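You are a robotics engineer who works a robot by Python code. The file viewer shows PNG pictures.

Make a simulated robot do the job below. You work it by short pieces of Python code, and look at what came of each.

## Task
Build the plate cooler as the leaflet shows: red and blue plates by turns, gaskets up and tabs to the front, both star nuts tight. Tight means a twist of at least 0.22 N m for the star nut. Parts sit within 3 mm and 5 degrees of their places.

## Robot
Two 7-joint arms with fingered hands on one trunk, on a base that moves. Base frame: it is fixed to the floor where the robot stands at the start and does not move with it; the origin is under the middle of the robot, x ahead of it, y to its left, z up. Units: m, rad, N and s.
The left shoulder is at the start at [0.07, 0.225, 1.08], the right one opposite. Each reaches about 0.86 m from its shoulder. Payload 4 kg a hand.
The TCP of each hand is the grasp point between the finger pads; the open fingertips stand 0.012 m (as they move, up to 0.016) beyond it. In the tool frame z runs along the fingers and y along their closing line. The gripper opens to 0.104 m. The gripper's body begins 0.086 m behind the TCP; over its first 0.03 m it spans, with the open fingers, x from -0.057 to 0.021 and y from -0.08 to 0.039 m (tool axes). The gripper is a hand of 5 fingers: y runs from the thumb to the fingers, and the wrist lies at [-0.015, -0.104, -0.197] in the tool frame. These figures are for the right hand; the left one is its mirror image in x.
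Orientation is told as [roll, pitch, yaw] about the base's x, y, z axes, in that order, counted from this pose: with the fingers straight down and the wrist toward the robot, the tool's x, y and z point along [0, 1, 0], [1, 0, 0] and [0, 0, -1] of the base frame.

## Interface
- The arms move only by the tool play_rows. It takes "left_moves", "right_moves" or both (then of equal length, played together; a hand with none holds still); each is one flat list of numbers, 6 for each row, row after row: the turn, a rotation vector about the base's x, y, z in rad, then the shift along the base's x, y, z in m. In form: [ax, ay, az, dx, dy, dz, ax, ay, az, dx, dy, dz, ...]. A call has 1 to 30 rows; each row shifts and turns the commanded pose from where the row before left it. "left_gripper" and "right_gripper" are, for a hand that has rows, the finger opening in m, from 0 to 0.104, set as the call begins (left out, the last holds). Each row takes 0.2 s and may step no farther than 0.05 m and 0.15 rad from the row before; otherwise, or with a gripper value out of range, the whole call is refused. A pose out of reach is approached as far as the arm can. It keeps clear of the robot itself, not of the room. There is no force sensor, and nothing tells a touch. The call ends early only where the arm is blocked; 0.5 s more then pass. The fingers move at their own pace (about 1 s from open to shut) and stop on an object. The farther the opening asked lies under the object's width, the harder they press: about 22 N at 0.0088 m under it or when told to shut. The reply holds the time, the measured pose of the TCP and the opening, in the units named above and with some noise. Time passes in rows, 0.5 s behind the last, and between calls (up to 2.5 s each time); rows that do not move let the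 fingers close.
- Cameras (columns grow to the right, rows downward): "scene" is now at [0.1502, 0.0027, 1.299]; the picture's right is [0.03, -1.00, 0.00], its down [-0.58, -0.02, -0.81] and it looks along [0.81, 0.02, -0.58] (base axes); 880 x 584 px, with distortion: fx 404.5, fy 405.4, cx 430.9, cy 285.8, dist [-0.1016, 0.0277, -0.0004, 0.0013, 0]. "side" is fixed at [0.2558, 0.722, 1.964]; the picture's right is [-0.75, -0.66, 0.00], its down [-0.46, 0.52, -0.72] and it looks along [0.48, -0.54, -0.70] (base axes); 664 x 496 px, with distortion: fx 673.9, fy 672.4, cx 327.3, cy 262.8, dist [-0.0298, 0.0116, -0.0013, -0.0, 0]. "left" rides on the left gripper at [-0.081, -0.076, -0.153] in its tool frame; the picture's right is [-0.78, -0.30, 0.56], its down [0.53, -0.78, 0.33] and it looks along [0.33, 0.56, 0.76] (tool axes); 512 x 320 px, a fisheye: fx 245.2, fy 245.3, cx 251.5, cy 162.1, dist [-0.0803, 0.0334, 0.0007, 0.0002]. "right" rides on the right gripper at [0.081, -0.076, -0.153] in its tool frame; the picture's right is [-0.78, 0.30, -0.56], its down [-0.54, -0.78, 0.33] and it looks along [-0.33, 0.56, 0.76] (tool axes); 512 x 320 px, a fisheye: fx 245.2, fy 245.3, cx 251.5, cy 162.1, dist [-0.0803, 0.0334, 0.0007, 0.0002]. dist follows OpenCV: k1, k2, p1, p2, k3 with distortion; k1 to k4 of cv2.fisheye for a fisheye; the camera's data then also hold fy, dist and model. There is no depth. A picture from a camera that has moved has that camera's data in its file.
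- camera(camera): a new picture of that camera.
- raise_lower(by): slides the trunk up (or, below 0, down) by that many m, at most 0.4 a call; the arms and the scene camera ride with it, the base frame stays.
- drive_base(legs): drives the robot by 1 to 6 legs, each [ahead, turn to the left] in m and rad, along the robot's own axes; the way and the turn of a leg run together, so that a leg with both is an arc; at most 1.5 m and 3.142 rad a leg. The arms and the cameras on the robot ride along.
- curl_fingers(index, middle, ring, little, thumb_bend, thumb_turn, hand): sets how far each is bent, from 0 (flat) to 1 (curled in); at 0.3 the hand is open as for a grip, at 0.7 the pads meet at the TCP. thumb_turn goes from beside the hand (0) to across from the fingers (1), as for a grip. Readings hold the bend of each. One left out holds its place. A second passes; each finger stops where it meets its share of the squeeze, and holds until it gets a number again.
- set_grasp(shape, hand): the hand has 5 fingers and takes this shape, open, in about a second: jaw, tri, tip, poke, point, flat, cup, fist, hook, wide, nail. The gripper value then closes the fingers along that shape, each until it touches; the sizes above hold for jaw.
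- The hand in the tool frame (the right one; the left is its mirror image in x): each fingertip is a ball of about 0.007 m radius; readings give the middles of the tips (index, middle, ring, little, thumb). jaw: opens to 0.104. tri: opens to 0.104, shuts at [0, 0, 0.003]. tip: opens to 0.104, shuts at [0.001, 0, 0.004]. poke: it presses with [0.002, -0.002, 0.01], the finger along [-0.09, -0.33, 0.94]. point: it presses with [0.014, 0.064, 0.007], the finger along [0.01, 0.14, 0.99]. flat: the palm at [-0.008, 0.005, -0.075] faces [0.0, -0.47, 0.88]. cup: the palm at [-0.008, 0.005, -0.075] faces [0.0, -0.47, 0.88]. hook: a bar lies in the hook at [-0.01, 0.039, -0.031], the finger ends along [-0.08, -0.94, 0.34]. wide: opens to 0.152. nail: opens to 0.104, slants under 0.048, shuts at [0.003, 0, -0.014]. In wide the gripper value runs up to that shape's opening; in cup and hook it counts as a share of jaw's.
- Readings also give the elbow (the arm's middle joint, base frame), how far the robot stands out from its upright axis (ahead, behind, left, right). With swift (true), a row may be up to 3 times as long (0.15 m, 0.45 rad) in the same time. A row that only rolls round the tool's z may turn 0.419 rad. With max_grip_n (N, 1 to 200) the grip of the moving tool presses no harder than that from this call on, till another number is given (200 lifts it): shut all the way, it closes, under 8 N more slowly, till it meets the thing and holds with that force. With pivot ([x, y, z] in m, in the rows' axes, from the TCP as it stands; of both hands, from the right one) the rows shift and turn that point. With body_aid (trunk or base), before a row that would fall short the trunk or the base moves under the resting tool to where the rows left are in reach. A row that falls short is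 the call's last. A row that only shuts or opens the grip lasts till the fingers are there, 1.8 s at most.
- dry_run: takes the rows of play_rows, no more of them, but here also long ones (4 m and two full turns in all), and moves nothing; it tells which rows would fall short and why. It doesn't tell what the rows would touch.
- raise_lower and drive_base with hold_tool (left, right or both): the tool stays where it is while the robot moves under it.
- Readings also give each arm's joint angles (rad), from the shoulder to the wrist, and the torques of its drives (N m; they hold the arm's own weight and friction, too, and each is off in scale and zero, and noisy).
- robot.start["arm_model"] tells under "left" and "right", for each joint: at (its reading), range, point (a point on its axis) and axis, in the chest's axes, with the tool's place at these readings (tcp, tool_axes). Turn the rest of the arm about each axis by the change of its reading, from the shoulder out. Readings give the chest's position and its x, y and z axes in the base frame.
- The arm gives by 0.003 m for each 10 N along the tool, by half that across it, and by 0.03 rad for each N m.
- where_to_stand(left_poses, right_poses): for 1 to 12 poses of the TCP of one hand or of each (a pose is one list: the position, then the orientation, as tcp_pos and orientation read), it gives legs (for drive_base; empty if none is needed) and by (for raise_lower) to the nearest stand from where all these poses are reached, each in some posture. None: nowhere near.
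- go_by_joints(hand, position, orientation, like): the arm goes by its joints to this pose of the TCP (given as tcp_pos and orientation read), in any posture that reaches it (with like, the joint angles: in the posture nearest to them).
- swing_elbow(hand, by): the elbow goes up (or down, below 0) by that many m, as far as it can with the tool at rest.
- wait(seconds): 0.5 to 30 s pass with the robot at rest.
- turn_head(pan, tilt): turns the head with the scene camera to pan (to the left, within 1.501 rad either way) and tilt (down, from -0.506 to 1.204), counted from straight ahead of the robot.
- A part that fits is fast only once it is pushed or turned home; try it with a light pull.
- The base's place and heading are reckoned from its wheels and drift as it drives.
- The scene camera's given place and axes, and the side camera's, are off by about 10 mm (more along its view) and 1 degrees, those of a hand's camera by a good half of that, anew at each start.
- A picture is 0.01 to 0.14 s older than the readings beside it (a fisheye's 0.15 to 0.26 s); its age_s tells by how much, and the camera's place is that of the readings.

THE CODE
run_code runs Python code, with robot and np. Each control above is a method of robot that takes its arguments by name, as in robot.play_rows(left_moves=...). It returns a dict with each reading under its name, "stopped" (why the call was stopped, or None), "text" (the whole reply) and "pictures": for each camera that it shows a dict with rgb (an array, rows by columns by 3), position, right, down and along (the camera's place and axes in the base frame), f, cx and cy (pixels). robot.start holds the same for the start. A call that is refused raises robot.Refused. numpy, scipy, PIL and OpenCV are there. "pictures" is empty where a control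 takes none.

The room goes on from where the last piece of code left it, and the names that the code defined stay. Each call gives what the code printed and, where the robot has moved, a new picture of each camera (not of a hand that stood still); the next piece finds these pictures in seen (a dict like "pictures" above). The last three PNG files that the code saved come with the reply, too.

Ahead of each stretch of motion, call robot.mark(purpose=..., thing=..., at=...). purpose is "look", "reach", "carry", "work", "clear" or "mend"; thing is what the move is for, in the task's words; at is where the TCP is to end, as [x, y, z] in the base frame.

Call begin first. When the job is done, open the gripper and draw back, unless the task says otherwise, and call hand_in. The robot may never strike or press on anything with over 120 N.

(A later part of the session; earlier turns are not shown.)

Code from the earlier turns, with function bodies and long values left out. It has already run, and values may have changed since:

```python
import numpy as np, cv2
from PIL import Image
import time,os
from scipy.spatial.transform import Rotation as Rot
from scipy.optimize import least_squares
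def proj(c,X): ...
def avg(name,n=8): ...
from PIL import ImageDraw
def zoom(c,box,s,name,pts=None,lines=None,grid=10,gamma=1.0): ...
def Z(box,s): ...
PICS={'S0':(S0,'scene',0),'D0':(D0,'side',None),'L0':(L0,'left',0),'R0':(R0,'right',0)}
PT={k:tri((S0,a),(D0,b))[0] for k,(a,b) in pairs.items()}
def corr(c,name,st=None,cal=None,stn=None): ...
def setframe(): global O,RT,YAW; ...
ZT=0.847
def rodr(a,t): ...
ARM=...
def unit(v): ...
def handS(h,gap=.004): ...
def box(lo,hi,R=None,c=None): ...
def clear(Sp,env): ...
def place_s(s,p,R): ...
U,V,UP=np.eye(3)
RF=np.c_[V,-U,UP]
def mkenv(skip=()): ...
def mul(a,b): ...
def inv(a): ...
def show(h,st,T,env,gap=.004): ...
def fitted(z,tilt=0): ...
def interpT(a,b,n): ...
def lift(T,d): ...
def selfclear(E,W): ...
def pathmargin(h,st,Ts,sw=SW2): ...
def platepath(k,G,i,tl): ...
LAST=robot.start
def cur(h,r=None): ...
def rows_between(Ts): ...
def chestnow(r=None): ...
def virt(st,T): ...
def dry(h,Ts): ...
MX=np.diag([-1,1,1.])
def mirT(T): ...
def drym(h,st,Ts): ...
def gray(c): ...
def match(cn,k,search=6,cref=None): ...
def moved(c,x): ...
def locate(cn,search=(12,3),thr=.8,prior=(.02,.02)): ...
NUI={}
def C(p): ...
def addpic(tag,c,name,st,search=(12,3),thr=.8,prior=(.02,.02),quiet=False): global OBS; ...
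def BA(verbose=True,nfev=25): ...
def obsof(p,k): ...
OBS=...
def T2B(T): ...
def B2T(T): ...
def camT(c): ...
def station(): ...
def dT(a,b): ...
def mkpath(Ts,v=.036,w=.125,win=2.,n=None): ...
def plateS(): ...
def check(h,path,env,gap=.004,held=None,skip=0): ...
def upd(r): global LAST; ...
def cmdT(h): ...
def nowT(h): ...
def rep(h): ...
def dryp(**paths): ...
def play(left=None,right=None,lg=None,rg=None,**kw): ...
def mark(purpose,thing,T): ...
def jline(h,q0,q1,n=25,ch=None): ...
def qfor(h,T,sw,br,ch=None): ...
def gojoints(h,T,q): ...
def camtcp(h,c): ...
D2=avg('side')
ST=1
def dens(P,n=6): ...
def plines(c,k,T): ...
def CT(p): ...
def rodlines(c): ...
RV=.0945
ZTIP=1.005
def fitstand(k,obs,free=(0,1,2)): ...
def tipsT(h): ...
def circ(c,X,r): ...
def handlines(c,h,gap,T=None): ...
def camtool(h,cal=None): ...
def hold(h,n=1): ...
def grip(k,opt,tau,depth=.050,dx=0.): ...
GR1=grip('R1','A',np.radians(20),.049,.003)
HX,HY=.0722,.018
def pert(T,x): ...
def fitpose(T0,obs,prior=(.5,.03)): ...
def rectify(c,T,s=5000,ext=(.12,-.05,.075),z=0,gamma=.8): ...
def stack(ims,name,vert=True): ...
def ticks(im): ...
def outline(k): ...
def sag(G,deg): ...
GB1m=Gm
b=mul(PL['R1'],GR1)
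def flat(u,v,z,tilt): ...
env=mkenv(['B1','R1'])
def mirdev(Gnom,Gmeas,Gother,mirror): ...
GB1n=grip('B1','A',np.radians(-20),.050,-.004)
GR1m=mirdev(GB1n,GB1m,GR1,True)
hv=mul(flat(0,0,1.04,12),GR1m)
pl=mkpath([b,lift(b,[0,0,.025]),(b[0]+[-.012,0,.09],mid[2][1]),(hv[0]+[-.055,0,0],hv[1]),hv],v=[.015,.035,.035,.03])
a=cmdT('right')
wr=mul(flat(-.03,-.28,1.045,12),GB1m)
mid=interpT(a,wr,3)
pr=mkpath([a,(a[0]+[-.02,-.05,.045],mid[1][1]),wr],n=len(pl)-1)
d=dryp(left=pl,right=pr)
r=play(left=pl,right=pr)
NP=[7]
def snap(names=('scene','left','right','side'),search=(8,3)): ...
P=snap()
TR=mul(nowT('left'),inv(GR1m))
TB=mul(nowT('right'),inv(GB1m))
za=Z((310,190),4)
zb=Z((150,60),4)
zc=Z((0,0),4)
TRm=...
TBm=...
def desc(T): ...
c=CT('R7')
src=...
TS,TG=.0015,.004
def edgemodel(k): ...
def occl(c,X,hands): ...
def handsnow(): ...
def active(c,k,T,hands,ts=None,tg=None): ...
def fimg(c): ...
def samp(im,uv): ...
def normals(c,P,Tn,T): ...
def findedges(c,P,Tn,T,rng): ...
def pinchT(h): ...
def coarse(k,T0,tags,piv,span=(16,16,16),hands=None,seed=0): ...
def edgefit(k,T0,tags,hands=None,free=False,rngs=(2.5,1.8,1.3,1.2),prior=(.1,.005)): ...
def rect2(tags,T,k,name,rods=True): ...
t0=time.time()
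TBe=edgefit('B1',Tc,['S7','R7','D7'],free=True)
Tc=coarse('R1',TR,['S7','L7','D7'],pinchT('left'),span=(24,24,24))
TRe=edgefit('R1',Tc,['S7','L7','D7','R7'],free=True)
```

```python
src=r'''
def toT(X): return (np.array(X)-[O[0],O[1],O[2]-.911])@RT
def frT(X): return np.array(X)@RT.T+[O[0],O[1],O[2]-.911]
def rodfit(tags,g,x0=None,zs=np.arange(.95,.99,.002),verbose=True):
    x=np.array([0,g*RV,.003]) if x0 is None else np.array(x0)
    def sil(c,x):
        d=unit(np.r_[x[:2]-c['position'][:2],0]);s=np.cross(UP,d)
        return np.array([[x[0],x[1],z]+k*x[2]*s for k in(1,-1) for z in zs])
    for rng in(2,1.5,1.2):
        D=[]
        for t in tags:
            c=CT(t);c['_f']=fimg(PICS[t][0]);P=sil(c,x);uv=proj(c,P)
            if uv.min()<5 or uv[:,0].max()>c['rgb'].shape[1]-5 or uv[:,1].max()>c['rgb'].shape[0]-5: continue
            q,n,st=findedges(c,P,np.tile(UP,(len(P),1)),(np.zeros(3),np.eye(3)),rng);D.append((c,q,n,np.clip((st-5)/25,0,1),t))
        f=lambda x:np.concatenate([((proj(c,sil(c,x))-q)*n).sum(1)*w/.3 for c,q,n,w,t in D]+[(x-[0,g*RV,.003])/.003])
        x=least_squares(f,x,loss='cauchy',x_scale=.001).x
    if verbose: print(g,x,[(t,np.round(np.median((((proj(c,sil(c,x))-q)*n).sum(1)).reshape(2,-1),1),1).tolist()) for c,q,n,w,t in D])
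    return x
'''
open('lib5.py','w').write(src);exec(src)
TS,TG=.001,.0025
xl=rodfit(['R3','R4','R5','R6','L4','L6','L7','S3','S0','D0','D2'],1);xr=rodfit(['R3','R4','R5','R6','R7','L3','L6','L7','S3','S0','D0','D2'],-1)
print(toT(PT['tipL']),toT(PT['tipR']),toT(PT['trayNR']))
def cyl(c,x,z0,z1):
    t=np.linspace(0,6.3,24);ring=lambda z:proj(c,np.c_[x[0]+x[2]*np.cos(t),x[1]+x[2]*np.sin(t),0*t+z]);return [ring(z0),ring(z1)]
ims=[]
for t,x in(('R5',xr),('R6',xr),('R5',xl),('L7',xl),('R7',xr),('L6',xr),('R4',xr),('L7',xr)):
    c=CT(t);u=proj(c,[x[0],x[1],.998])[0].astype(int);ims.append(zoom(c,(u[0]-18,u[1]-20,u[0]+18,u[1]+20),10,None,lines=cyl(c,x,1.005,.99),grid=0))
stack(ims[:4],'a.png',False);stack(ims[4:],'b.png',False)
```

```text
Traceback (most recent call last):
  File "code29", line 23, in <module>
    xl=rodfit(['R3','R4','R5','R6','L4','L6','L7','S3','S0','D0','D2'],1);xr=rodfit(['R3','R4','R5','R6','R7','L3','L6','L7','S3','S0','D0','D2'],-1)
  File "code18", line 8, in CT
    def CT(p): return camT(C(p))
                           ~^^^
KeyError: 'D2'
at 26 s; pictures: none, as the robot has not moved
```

```python
PICS['D2']=(D2,'side',None)
xl=rodfit(['R3','R4','R5','R6','L4','L6','L7','S3','S0','D0','D2'],1);xr=rodfit(['R3','R4','R5','R6','R7','L3','L6','L7','S3','S0','D0','D2'],-1)
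print(toT(PT['tipL']),toT(PT['tipR']),toT(PT['trayNR']))
def cyl(c,x,z0,z1):
    t=np.linspace(0,6.3,24);ring=lambda z:proj(c,np.c_[x[0]+x[2]*np.cos(t),x[1]+x[2]*np.sin(t),0*t+z]);return [ring(z0),ring(z1)]
ims=[]
for t,x in(('R5',xr),('R6',xr),('R5',xl),('L7',xl),('R7',xr),('L6',xr),('R4',xr),('L7',xr)):
    c=CT(t);u=proj(c,[x[0],x[1],.998])[0].astype(int);ims.append(zoom(c,(u[0]-18,u[1]-20,u[0]+18,u[1]+20),10,None,lines=cyl(c,x,1.005,.99),grid=0))
stack(ims[:4],'a.png',False);stack(ims[4:],'b.png',False)
```

```text
1 [-0.0001  0.0944  0.0039] [('R3', [-0.1, 0.1]), ('R4', [0.1, 0.1]), ('R5', [0.2, 0.0]), ('R6', [-0.0, 0.1]), ('L4', [0.2, -0.1]), ('L6', [0.0, -0.3]), ('S3', [0.6, -0.3]), ('S0', [0.0, 0.1]), ('D0', [0.0, -0.0]), ('D2', [0.0, -0.0])]
-1 [-0.0002 -0.0943  0.0037] [('R3', [-0.1, -0.4]), ('R4', [0.2, 0.1]), ('R5', [0.1, -0.2]), ('R6', [-0.0, -0.7]), ('R7', [0.2, 0.0]), ('L3', [-0.1, -0.1]), ('L6', [-0.5, 0.3]), ('L7', [0.3, 0.5]), ('S3', [0.1, -0.4]), ('S0', [0.2, -0.2]), ('D0', [-0.2, 0.2]), ('D2', [-0.2, 0.2])]
[0.0002 0.0938 1.0038] [-0.     -0.0936  1.0038] [-0.1422  0.19    0.8494]
at 26 s; pictures: a.png, b.png
```

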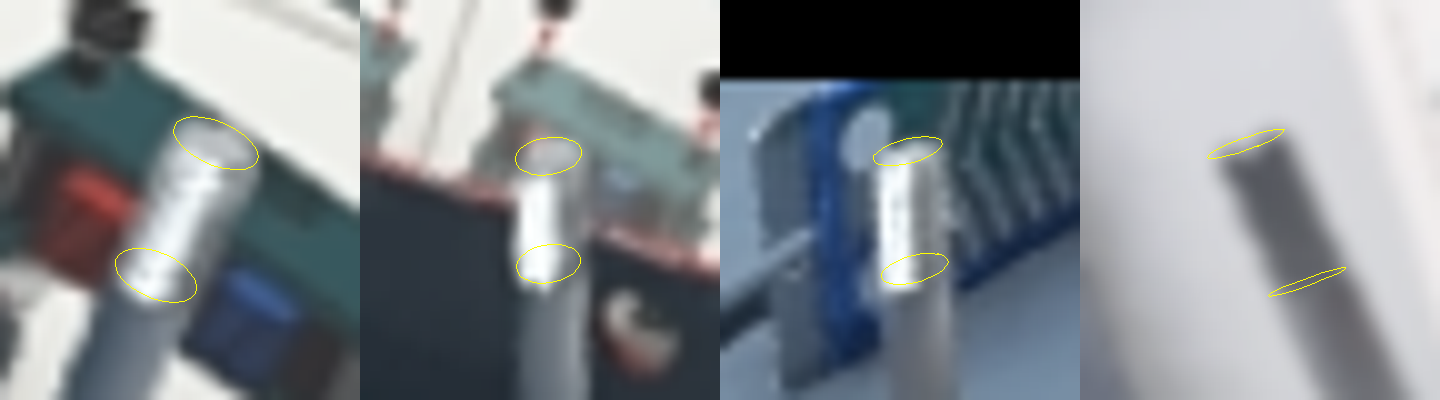

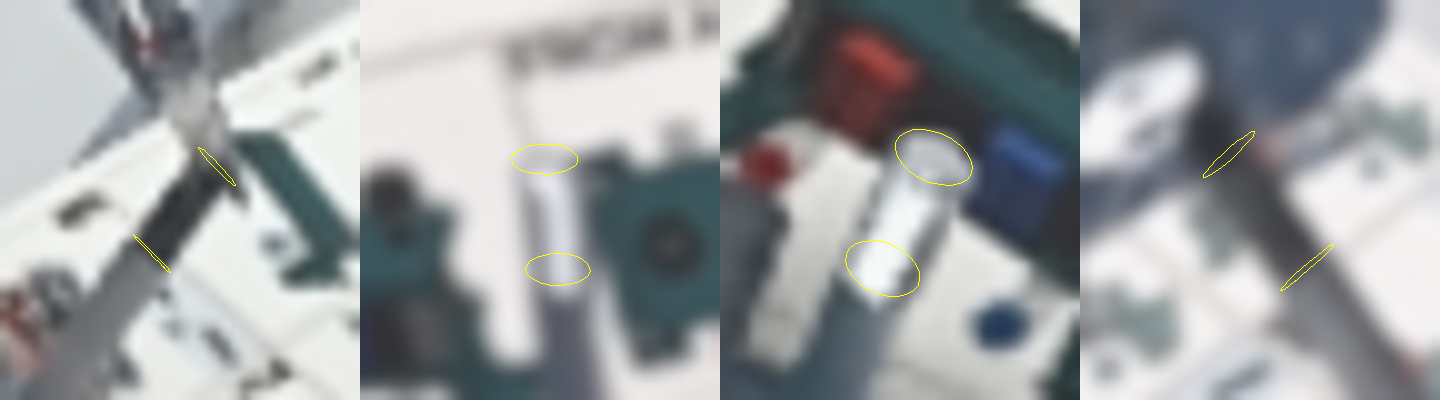

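```python
for k in('portFL','portNL','portFR','portNR'): print(toT(PT[k]))
def rectT(tag,u0,u1,v0,v1,z,s=2000,gamma=.8,step=.02):
    c=CT(tag);vs=np.arange(v1,v0,-1/s);us=np.arange(u1,u0,-1/s);Vv,Uu=np.meshgrid(vs,us)
    q=proj(c,np.c_[Uu.ravel(),Vv.ravel(),np.full(Uu.size,z)]).astype(np.float32)
    a=cv2.remap(c['rgb'],q[:,0].reshape(Uu.shape),q[:,1].reshape(Uu.shape),cv2.INTER_CUBIC)
    im=Image.fromarray((255*(a/255.)**gamma).astype(np.uint8));d=ImageDraw.Draw(im);f=lambda P:[((v1-p[1])*s,(u1-p[0])*s) for p in P];im.info['f']=f
    for u in np.arange(np.ceil(u0/step)*step,u1,step): p=f([(u,v1)])[0];d.line([p,(8,p[1])],fill=(255,0,255));d.text((10,p[1]-5),'%d'%round(u*1e3),fill=(255,0,255))
    for v in np.arange(np.ceil(v0/step)*step,v1,step): p=f([(u1,v)])[0];d.line([p,(p[0],8)],fill=(255,0,255));d.text((p[0]-8,10),'%d'%round(v*1e3),fill=(255,0,255))
    d.text((40,25),tag,fill=(255,0,255));return im
stack([rectT(t,-.22,-.12,-.2,.3,.847,2500) for t in('S7','R4','L4','D0')],'a.png')
def handS(h,gap=.004):
    s=[];g=gap/2
    for x,z0 in((.006,.004),(-.011,.004),(-.027,0),(-.042,-.012)):
        s+=[(x,g+.006,z0,.007),(x*1.05+.001,g*.85+.019,z0-.011,.009),(x*1.1+.003,g*.55+.029,min(-.033,z0-.028),.01),(x*1.1+.003,g*.3+.029,-.055,.01),(x*1.1+.003,.027,-.074,.012)]
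    s+=[(0,-g-.007,.003,.0075),(.004,-g*.85-.017,-.012,.009),(.003,-g*.7-.022,-.028,.009),(.002,-g*.55-.029,-.046,.012),(.004,-g*.25-.028,-.068,.016)]
    for x in(-.038,-.017,.003): s+=[(x,.008,-.087,.02),(x,-.018,-.1,.021),(x*.7-.005,-.04,-.113,.024)]
    s+=[(-.015,-.104+.6018*t,-.197+.7987*t,.035) for t in(.08,.06,.04,.02)]+[(-.015,-.104,-.197,.041),(.085,-.083,-.162,.026),(.05,-.075,-.157,.012)]
    s=np.array(s)
    if h=='left': s[:,0]*=-1
    return s
TRe=edgefit('R1',coarse('R1',TRe,['S7','L7','D7'],pinchT('left'),span=(3,3,3)),['S7','L7','D7','R7']);TBe=edgefit('B1',coarse('B1',TBe,['S7','R7','D7'],pinchT('right'),span=(3,3,3)),['S7','R7','D7'])
GR1m=mul(inv(TRe),nowT('left'));GB1m=mul(inv(TBe),nowT('right'));print(desc(TRe),desc(TBe))
tb={'table':box([-.178,-.607,.80],[.522,1.6,ZT])}
for h,G in(('left',GR1m),('right',GB1m)):
    for z in(1.0,.985,.97,.955,.94,.925):
        print(h,z,[(t,round(float(clear(place_s(handS(h),*mul(flat(0,0,z,t),G)),tb)[0]*1e3))) for t in(0,5,10,15,20,25,30,35)])
```

```text
[0.0186 0.0728 0.9109]
[-0.0186  0.0716  0.911 ]
[ 0.0181 -0.072   0.911 ]
[-0.0181 -0.0723  0.911 ]
edgefit [('S7', 103, 0.15), ('L7', 101, 0.29), ('D7', 74, 0.22), ('R7', 113, 0.2)]  sd [0.0009 0.0021 0.0012 0.0001 0.0001 0.0001]
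edgefit [('S7', 103, 0.26), ('R7', 117, 0.2), ('D7', 76, 0.3)]  sd [0.0008 0.0023 0.0011 0.0001 0.0001 0.0001]
(array([-0.0155, -0.0059,  1.0252]), array([  8.8,  18.7, -13.8])) (array([-0.038 , -0.2771,  1.0281]), array([-9.8, 15. ,  5.7]))
left 1.0 [(0, -21), (5, -4), (10, 15), (15, 35), (20, 55), (25, 75), (30, 96), (35, 116)]
left 0.985 [(0, -25), (5, -10), (10, 8), (15, 26), (20, 45), (25, 64), (30, 84), (35, 103)]
left 0.97 [(0, -36), (5, -20), (10, -1), (15, 18), (20, 36), (25, 54), (30, 72), (35, 91)]
left 0.955 [(0, -38), (5, -25), (10, -12), (15, 5), (20, 23), (25, 42), (30, 60), (35, 78)]
left 0.94 [(0, -47), (5, -38), (10, -22), (15, -5), (20, 12), (25, 29), (30, 46), (35, 64)]
left 0.925 [(0, -52), (5, -38), (10, -30), (15, -18), (20, -1), (25, 16), (30, 33), (35, 50)]
right 1.0 [(0, -16), (5, 2), (10, 22), (15, 42), (20, 63), (25, 83), (30, 103), (35, 123)]
right 0.985 [(0, -21), (5, -3), (10, 13), (15, 32), (20, 51), (25, 71), (30, 91), (35, 110)]
right 0.97 [(0, -30), (5, -12), (10, 6), (15, 24), (20, 41), (25, 60), (30, 78), (35, 97)]
right 0.955 [(0, -33), (5, -23), (10, -5), (15, 13), (20, 31), (25, 49), (30, 67), (35, 85)]
right 0.94 [(0, -45), (5, -30), (10, -14), (15, 1), (20, 18), (25, 36), (30, 53), (35, 71)]
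right 0.925 [(0, -45), (5, -37), (10, -27), (15, -10), (20, 7), (25, 23), (30, 40), (35, 57)]
at 26 s; pictures: a.png
```

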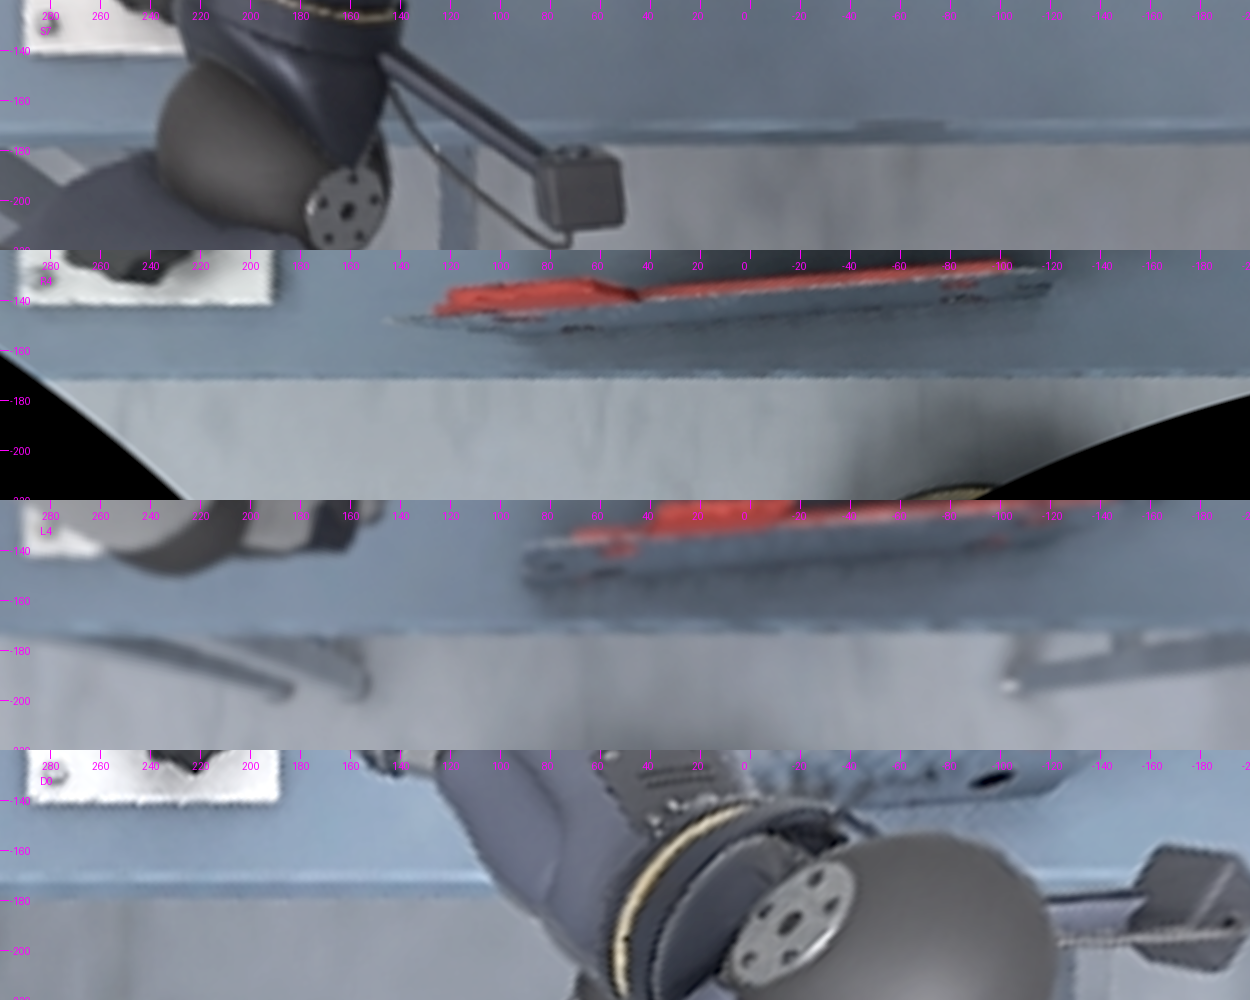

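```python
RV=.0944;ZTIP=1.0045
_mk=mkenv
def mkenv(skip=()):
    e=_mk(skip);e['table']=box([-.172,-.607,.83],[.522,1.6,ZT]);return e
def flat(u,v,z,tilt,roll=0): return np.array([u,v,z]),rodr(U,np.radians(roll))@rodr(V,np.radians(tilt))@RF
def toolfor(h,Pnow,Pgoal):
    return mul(Pgoal,mul(inv(Pnow),cmdT(h)))
a=cmdT('left');g=toolfor('left',TRe,flat(0,0,1.031,8,6))
pl=mkpath([a,lift(a,[-.004,0,.02]),g],v=.012,w=.07,win=1.5)
Gc=mul(inv(TRe),a);env=mkenv(['B1','R1']);print(len(pl),check('left',pl,env,.004,Gc,2));d=dryp(left=pl);print(d)
rest=[g,toolfor('left',TRe,flat(0,0,.985,8,6)),toolfor('left',TRe,flat(0,0,.96,18,3)),toolfor('left',TRe,flat(0,0,.925,28,0))]
print(dryp(left=pl+rest))
assert d.startswith('every')
mark('mend','first red plate',g)
play(left=pl)
def measure(h,k,Tprev,Cprev,names=('scene','left','right','side'),span=(8,8,8),pic='a.png',use=None):
    P=snap(names);T0=mul(cmdT(h),mul(inv(Cprev),Tprev));tags=[P[n] for n in(use or names)]
    Tc=coarse(k,T0,[t for t in tags if t[0] in 'SD'+h[0].upper()],pinchT(h),span=span);T=edgefit(k,Tc,tags)
    print('plate',desc(T),'moved in hand',(T[0]-T0[0])*1e3,(Rot.from_matrix(T[1]@T0[1].T).as_rotvec()*57.3).round(1))
    notch(T)
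    if pic: rect2(tags[:3],T,k,pic)
    return T,P
def notch(T):
    for g in(1,-1):
        n=T[1][:,2];X=np.array([0,g*RV,0.]);X[2]=((T[0]-X)@n)/n[2];q=T[1].T@(X-T[0]);print('  rod',g,'in plate: along %.1f across %.1f, plate above tip %.1f'%(abs(q[0])*1e3,q[1]*1e3,(X[2]-ZTIP)*1e3))
TR,P=measure('left','R1',TRe,a)
print(desc(edgefit('R1',TR,[P['left']])),desc(edgefit('R1',TR,[P['right'],P['scene']])))
```

```text
9 ((np.float64(0.0386), 'table', 8), (np.float64(0.013), 'rodR', 3))
every row is in reach
every row is in reach
left at [-0.0471  0.046   1.0446] err mm [ 1.5 -0.4  2.4] rot [0.001 0.004 0.005] gap 0.0 q [0.141, 0.438, -0.78, 1.473, -2.389, -1.155, 2.536] elb [-0.46  0.27  1.02] t 27.9
S8 53 [-0.0004 -0.0003 -0.     -0.0004  0.0002 -0.    ]
L8 17 [ 0.0036  0.0023 -0.0111 -0.0017  0.0016 -0.0006]
R8 28 [ 0.0007  0.0005  0.0018 -0.0001  0.0016 -0.0002]
edgefit [('S8', 110, 0.3), ('L8', 113, 0.28), ('R8', 95, 0.37), ('D8', 79, 0.59)]  sd [0.0008 0.0021 0.0011 0.0001 0.0001 0.0001]
plate (array([0.0066, 0.0066, 1.0306]), array([8. , 8.9, 8.2])) moved in hand [ 6.6136  6.6274 -0.3758] [2.5 0.5 7.7]
  rod 1 in plate: along 88.8 across -5.1, plate above tip 38.6
  rod -1 in plate: along 99.9 across 20.2, plate above tip 14.1
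edgefit [('L8', 116, 0.2)]  sd [0.0009 0.0035 0.0016 0.0002 0.0001 0.0001]
edgefit [('R8', 95, 0.18), ('S8', 110, 0.21)]  sd [0.0011 0.0028 0.0021 0.0001 0.0001 0.0001]
(array([0.008 , 0.0064, 1.031 ]), array([7.9, 9.2, 7.9])) (array([0.0055, 0.0066, 1.0312]), array([8. , 8.9, 8.6]))
at 28 s; pictures: scene, left, side, a.png
```

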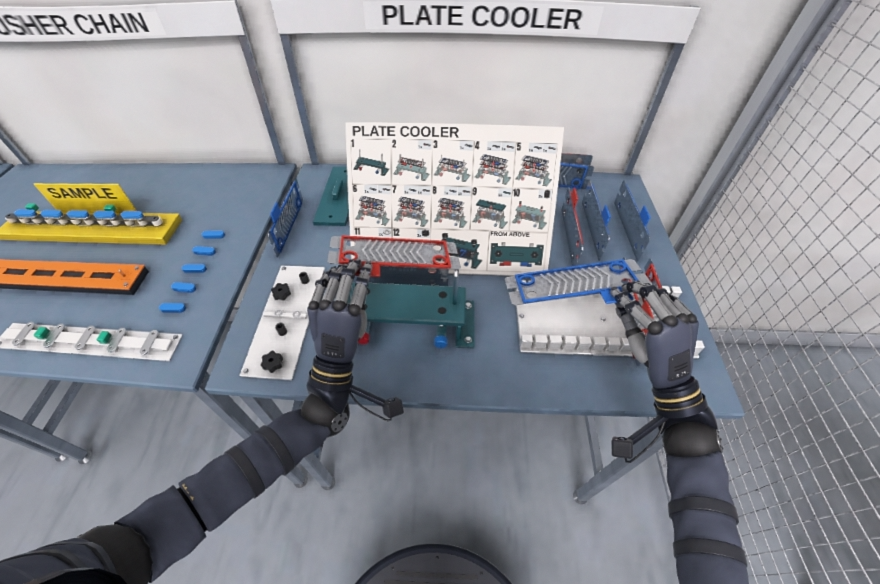

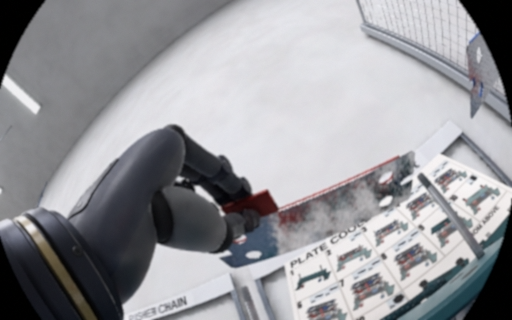

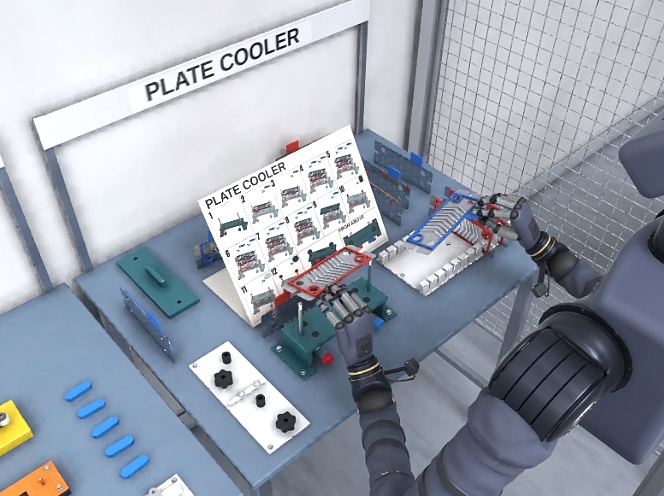

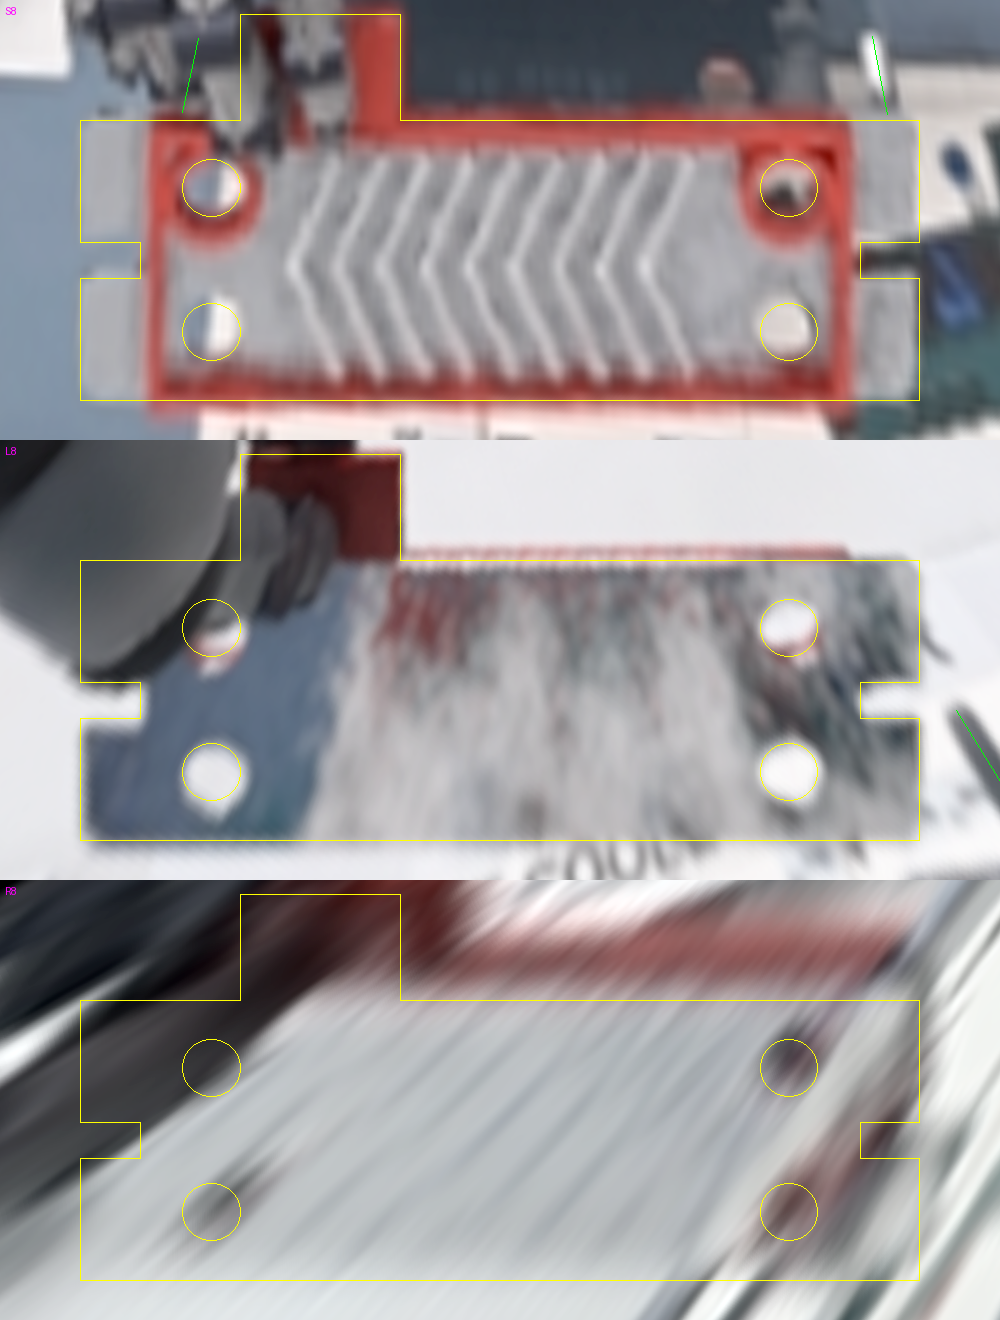

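```python
src=r'''
RR=.0038
def rodedges(c,hands,T=None,z0=.93):
    out=[]
    for g in(1,-1):
        d=unit(np.r_[np.array([0,g*RV])-c['position'][:2],0]);s=np.cross(UP,d);zs=np.arange(z0,1.001,.0025);X=np.c_[0*zs,0*zs+g*RV,zs];uv=proj(c,X);H,W=c['rgb'].shape[:2]
        ok=(uv[:,0]>8)&(uv[:,1]>8)&(uv[:,0]<W-9)&(uv[:,1]<H-9)&~occl(c,X,hands)&((X-c['position'])@c['along']>0)
        if T is not None:
            cp=T[1].T@(c['position']-T[0]);Q=(X-T[0])@T[1];t=cp[2]/(cp[2]-Q[:,2]);I=cp+(Q-cp)*t[:,None];ok&=~((t>0)&(t<1)&(abs(I[:,0])<.112)&(I[:,1]>-.042)&(I[:,1]<.045))
        X=X[ok]
        if len(X)<3: continue
        I4=(np.zeros(3),np.eye(3));up=np.tile(UP,(len(X),1));qa,n,sa=findedges(c,X+RR*s,up,I4,2);qb,_,sb=findedges(c,X-RR*s,up,I4,2)
        dw=((qa-qb-proj(c,X+RR*s)+proj(c,X-RR*s))*n).sum(1);ok=(np.minimum(sa,sb)>8)&(abs(dw)<1.3)
        out.append((X[ok],(qa+qb)[ok]/2,n[ok],np.clip(np.minimum(sa,sb)[ok]/25,0,1)))
    return [np.concatenate(a) for a in zip(*out)] if out else None
def jointfit(k,T,tags,hands=None,z0=.95,rngs=(1.8,1.3,1.2),verbose=True):
    hands=handsnow() if hands is None else hands
    for t in tags: NUI.setdefault(t,np.zeros(6))
    for rng in rngs:
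        D=[]
        for t in tags:
            c=CT(t);c['_f']=fimg(PICS[t][0]);cc,name,s=PICS[t];base=corr(cc,name,s);ob=[o for o in OBS if o[0]==t]
            e=None
            if k is not None:
                P,Tn,zs=active(c,k,T,hands);cp=T[1].T@(c['position']-T[0])
                if len(P)>5 and abs(cp[2])/np.linalg.norm(cp)>.06: q,n,st=findedges(c,P,Tn,T,rng);ok=st>7;e=(P[ok],q[ok],n[ok],np.clip(st[ok]/25,0,1))
            D.append((t,base,np.array([PT[o[1]] for o in ob]),np.array([o[2] for o in ob]),e,rodedges(c,hands,T,z0)))
        def f(x,split=False):
            r=[x[:3]/.1,x[3:6]/.005];sp=[]
            if k is not None: p,R=pert(T,x[:6])
            for i,(t,base,X,uv,e,ro) in enumerate(D):
                y=x[6+6*i:12+6*i];cw=moved(base,y);c=camT(cw);r+=[y[:3]/(.001 if t[0]=='D' else .004),y[3:]/(.001 if t[0]=='D' else .002)]
                a=(proj(cw,X)-uv).ravel() if len(X) else np.zeros(0);b=((proj(c,e[0]@R.T+p)-e[1])*e[2]).sum(1)*e[3] if e else np.zeros(0);d=((proj(c,ro[0])-ro[1])*ro[2]).sum(1)*ro[3] if ro else np.zeros(0)
                r+=[a/.2,b/.4,d/.3];sp.append((t,)+tuple('%d:%.2f'%(len(z),np.median(abs(z)) if len(z) else 0) for z in(a,b,d)))
            return sp if split else np.concatenate(r)
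        s=least_squares(f,np.concatenate([np.zeros(6)]+[NUI[t] for t in tags]),loss='cauchy',f_scale=1.5,x_scale=.002,max_nfev=30)
        sp=f(s.x,True)
        if k is not None: T=pert(T,s.x[:6])
        for i,t in enumerate(tags): NUI[t]=s.x[6+6*i:12+6*i]
    if verbose: print('joint',sp,'sd',np.sqrt(np.diag(np.linalg.inv(s.jac.T@s.jac)))[:6])
    return T
def measure(h,k,Tprev,Cprev,names=('scene','left','right','side'),span=(8,8,8),pic='a.png'):
    P=snap(names);T0=mul(cmdT(h),mul(inv(Cprev),Tprev));tags=[P[n] for n in names];main=[t for t in tags if t[0] in 'SD'+h[0].upper()]
    T=edgefit(k,coarse(k,T0,main,pinchT(h),span=span),main);T=jointfit(k,T,tags)
    print('plate',desc(T),'moved in hand',((T[0]-T0[0])*1e3).round(1),(Rot.from_matrix(T[1]@T0[1].T).as_rotvec()*57.3).round(1))
    notch(T)
    if pic: rect2(main,T,k,pic)
    return T,P
'''
open('lib6.py','w').write(src);exec(src)
for tags in(['S8','L8','R8','D8'],['L8'],['S8','R8'],['S8','L8']):
    T=jointfit('R1',TR,tags);print(desc(T));notch(T)
TR=jointfit('R1',TR,['S8','L8','R8','D8']);print([NUI[t] for t in('S8','L8','R8','D8')])
```

```text
joint [('S8', '106:0.03', '110:0.23', '5:0.02'), ('L8', '58:0.08', '115:0.25', '20:0.10'), ('R8', '56:0.04', '97:0.13', '19:0.13'), ('D8', '0:0.00', '79:0.33', '33:0.21')] sd [0.0009 0.0026 0.0014 0.0002 0.0001 0.0003]
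(array([0.0068, 0.0069, 1.0306]), array([7.9, 8.8, 8.1]))
  rod 1 in plate: along 88.6 across -4.7, plate above tip 38.5
  rod -1 in plate: along 100.2 across 20.2, plate above tip 14.1
joint [('L8', '58:0.06', '115:0.22', '22:0.06')] sd [0.0013 0.0046 0.0021 0.0003 0.0001 0.0005]
(array([0.0072, 0.0066, 1.0316]), array([8.1, 9.3, 7.7]))
  rod 1 in plate: along 88.9 across -3.8, plate above tip 39.9
  rod -1 in plate: along 100.0 across 19.9, plate above tip 15.1
joint [('S8', '106:0.03', '110:0.20', '4:0.03'), ('R8', '56:0.05', '96:0.20', '21:0.15')] sd [0.0016 0.004  0.0026 0.0004 0.0002 0.0004]
(array([0.0066, 0.0071, 1.0302]), array([8. , 8.5, 8.5]))
  rod 1 in plate: along 88.3 across -5.6, plate above tip 38.1
  rod -1 in plate: along 100.3 across 20.8, plate above tip 13.4
joint [('S8', '106:0.03', '110:0.26', '5:0.03'), ('L8', '58:0.08', '115:0.20', '20:0.07')] sd [0.0011 0.0036 0.0016 0.0002 0.0001 0.0003]
(array([0.0067, 0.0068, 1.0303]), array([7.9, 8.9, 8.1]))
  rod 1 in plate: along 88.6 across -4.8, plate above tip 38.3
  rod -1 in plate: along 100.2 across 20.0, plate above tip 13.9
joint [('S8', '106:0.03', '110:0.23', '5:0.06'), ('L8', '58:0.08', '115:0.21', '19:0.10'), ('R8', '56:0.04', '99:0.19', '18:0.10'), ('D8', '0:0.00', '79:0.29', '33:0.24')] sd [0.0009 0.0026 0.0014 0.0002 0.0001 0.0003]
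[array([ 0.0002,  0.0019,  0.0004,  0.0007, -0.0004,  0.0015]), array([ 0.0038,  0.0017, -0.0118, -0.0025,  0.0021, -0.0009]), array([ 0.    , -0.0028,  0.0021,  0.0003,  0.0015, -0.0017]), array([-0.0007, -0.0004,  0.0002,  0.    , -0.0003,  0.0001])]
at 28 s; pictures: none, as the robot has not moved
```

```python
a=cmdT('left');g=toolfor('left',TR,flat(0,0,1.022,7,8))
pl=mkpath([a,g],v=.012,w=.05,win=1.5);Gc=mul(inv(TR),a);print(len(pl),check('left',pl,env,.004,Gc))
mark('carry','first red plate',g)
play(left=pl)
TR,P=measure('left','R1',TR,a,span=(4,4,4))
def tipzoom(P,T,k,name,s=9,w=24):
    ims=[]
    for n,t in P.items():
        c=CT(t)
        for g in(1,-1):
            u=proj(c,[0,g*RV,ZTIP+.003])[0].astype(int);H,W=c['rgb'].shape[:2]
            if 0<u[0]<W and 0<u[1]<H and n!='side':
                im=zoom(c,(u[0]-w,u[1]-w,u[0]+w,u[1]+w),s,None,grid=0,gamma=.8);ImageDraw.Draw(im).text((3,3),t+(' L' if g>0 else ' R'),fill=(255,0,255));ims.append(im)
    W=ims[0].width;o=Image.new('RGB',(3*W,2*W))
    for i,im in enumerate(ims[:6]): o.paste(im,((i//2)*W,(i%2)*W))
    o.save(name)
tipzoom(P,TR,'R1','b.png')
```

```text
6 ((np.float64(0.0212), 'table', 5), (np.float64(0.0066), 'rodR', 3))
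left at [-0.0498  0.0468  1.0338] err mm [ 0.  -0.1  1.7] rot [-0.     0.004  0.002] gap 0.0 q [0.229, 0.506, -0.901, 1.393, -2.379, -1.248, 2.679] elb [-0.44  0.28  1.03] t 29.2
S9 54 [-0.0002  0.0002  0.0002  0.0002 -0.     -0.    ]
L9 30 [ 0.0022  0.0019  0.0017  0.0011  0.0009 -0.001 ]
R9 28 [ 0.001   0.0014  0.0015  0.0003  0.0015 -0.0004]
edgefit [('S9', 110, 0.19), ('L9', 114, 0.31), ('D9', 77, 0.23)]  sd [0.0008 0.0026 0.0012 0.0001 0.0001 0.0001]
joint [('S9', '108:0.05', '110:0.17', '2:0.06'), ('L9', '62:0.06', '113:0.22', '23:0.10'), ('R9', '56:0.04', '104:0.18', '16:0.15'), ('D9', '0:0.00', '77:0.19', '23:0.34')] sd [0.0009 0.0024 0.0013 0.0002 0.0001 0.0002]
plate (array([0.0017, 0.0013, 1.0222]), array([6.4, 6.6, 1.4])) moved in hand [1.7 1.3 0.2] [-1.5 -0.5  1. ]
  rod 1 in plate: along 93.7 across 0.0, plate above tip 28.2
  rod -1 in plate: along 96.2 across 3.5, plate above tip 7.2
at 29 s; pictures: scene, left, side, a.png, b.png
```

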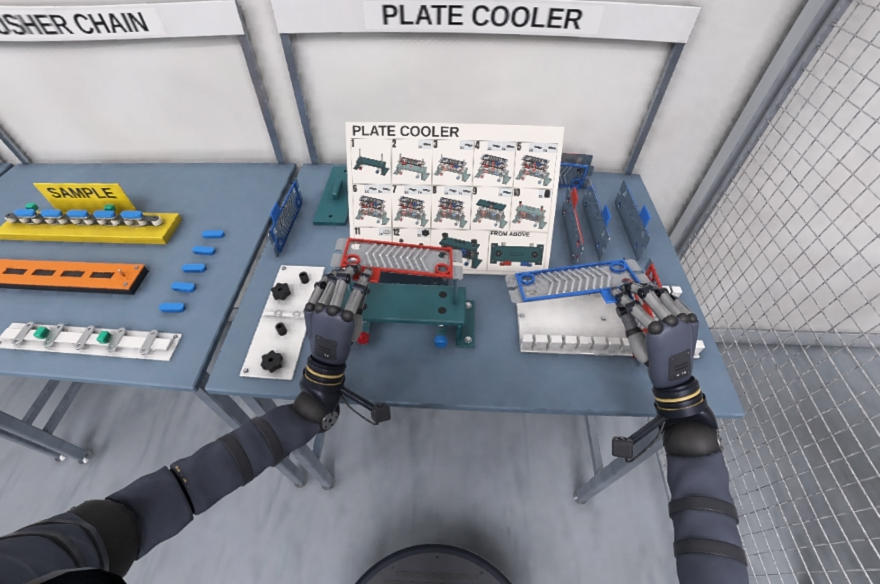

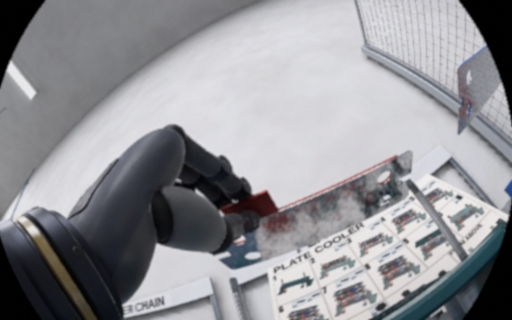

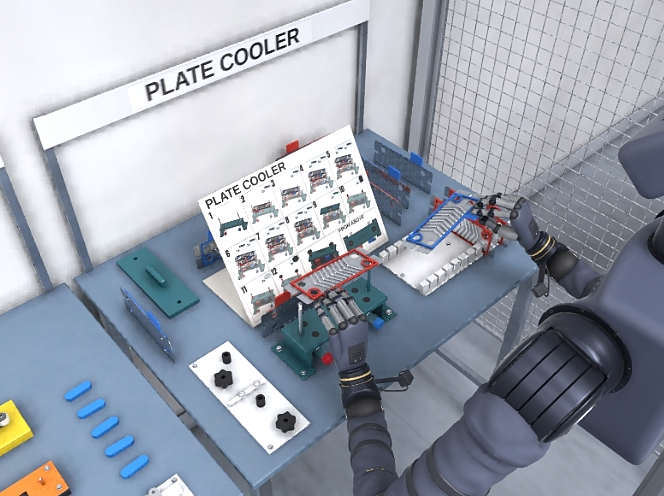

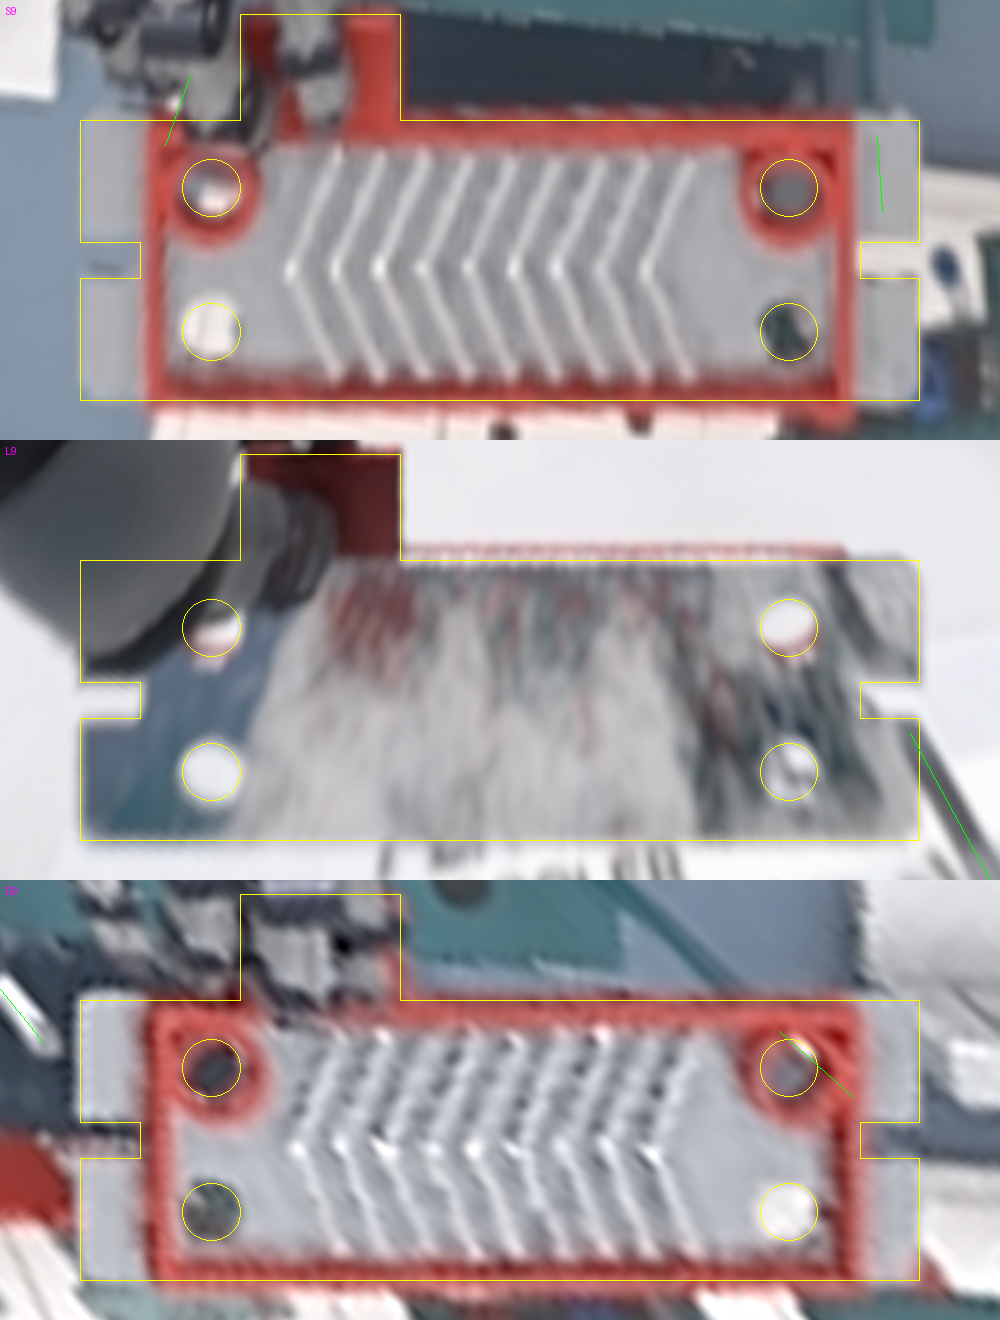

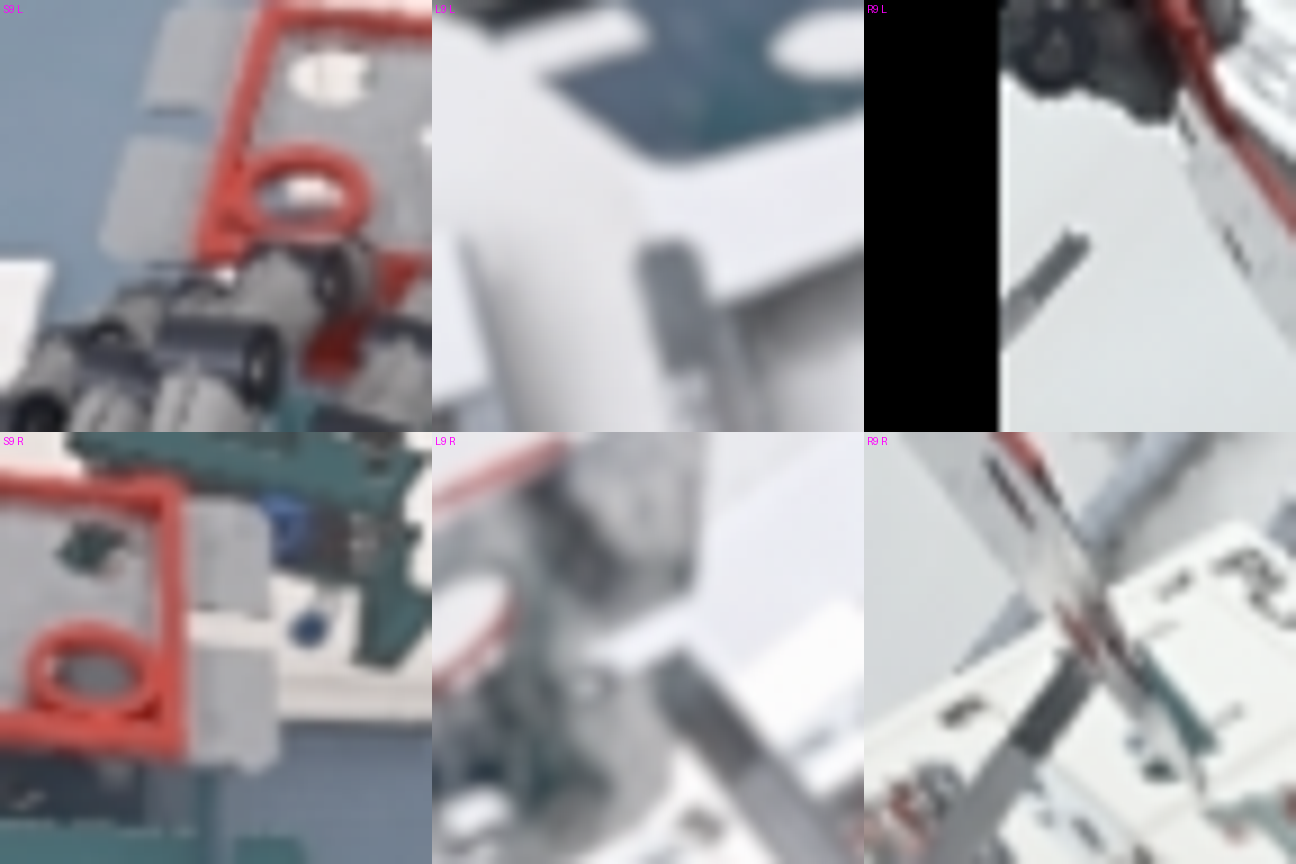

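```python
a=cmdT('left');g1=toolfor('left',TR,flat(0,0,1.019,6.6,6.4));g2=lift(g1,[0,0,-.009])
pl=mkpath([a,g1,g2],v=.004,w=.02,win=1.);print(len(pl),check('left',pl,env,.004))
mark('carry','first red plate',g2)
play(left=pl)
TR,P=measure('left','R1',TR,a,span=(4,4,4));tipzoom(P,TR,'R1','b.png')
```

```text
6 ((np.float64(0.0122), 'table', 5), (9, None, 0))
left at [-0.0496  0.0479  1.0208] err mm [1.2 1.4 0.9] rot [-0.003  0.     0.002] gap 0.0 q [0.271, 0.508, -0.976, 1.325, -2.351, -1.314, 2.7] elb [-0.43  0.28  1.03] t 30.6
S10 53 [-0.0002 -0.0001  0.     -0.0002  0.0003  0.0001]
L10 30 [ 0.0011 -0.0006  0.0016  0.0003  0.0013 -0.0002]
R10 27 [ 0.0008  0.0007  0.0015 -0.0001  0.0016 -0.0003]
edgefit [('S10', 108, 0.27), ('L10', 115, 0.3), ('D10', 77, 0.22)]  sd [0.0009 0.0026 0.0012 0.0001 0.0001 0.0001]
joint [('S10', '106:0.04', '109:0.13', '0:0.00'), ('L10', '60:0.08', '113:0.22', '34:0.15'), ('R10', '54:0.05', '105:0.15', '17:0.10'), ('D10', '0:0.00', '78:0.19', '17:0.31')] sd [0.0009 0.0025 0.0014 0.0002 0.0001 0.0002]
plate (array([-0.0002,  0.0001,  1.0105]), array([ 6. ,  5.8, -0.1])) moved in hand [-0.2  0.1  0.5] [-0.4 -0.7 -0.5]
  rod 1 in plate: along 94.9 across 0.4, plate above tip 16.0
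  rod -1 in plate: along 95.0 across -0.9, plate above tip -4.0
at 31 s; pictures: scene, left, side, a.png, b.png
```

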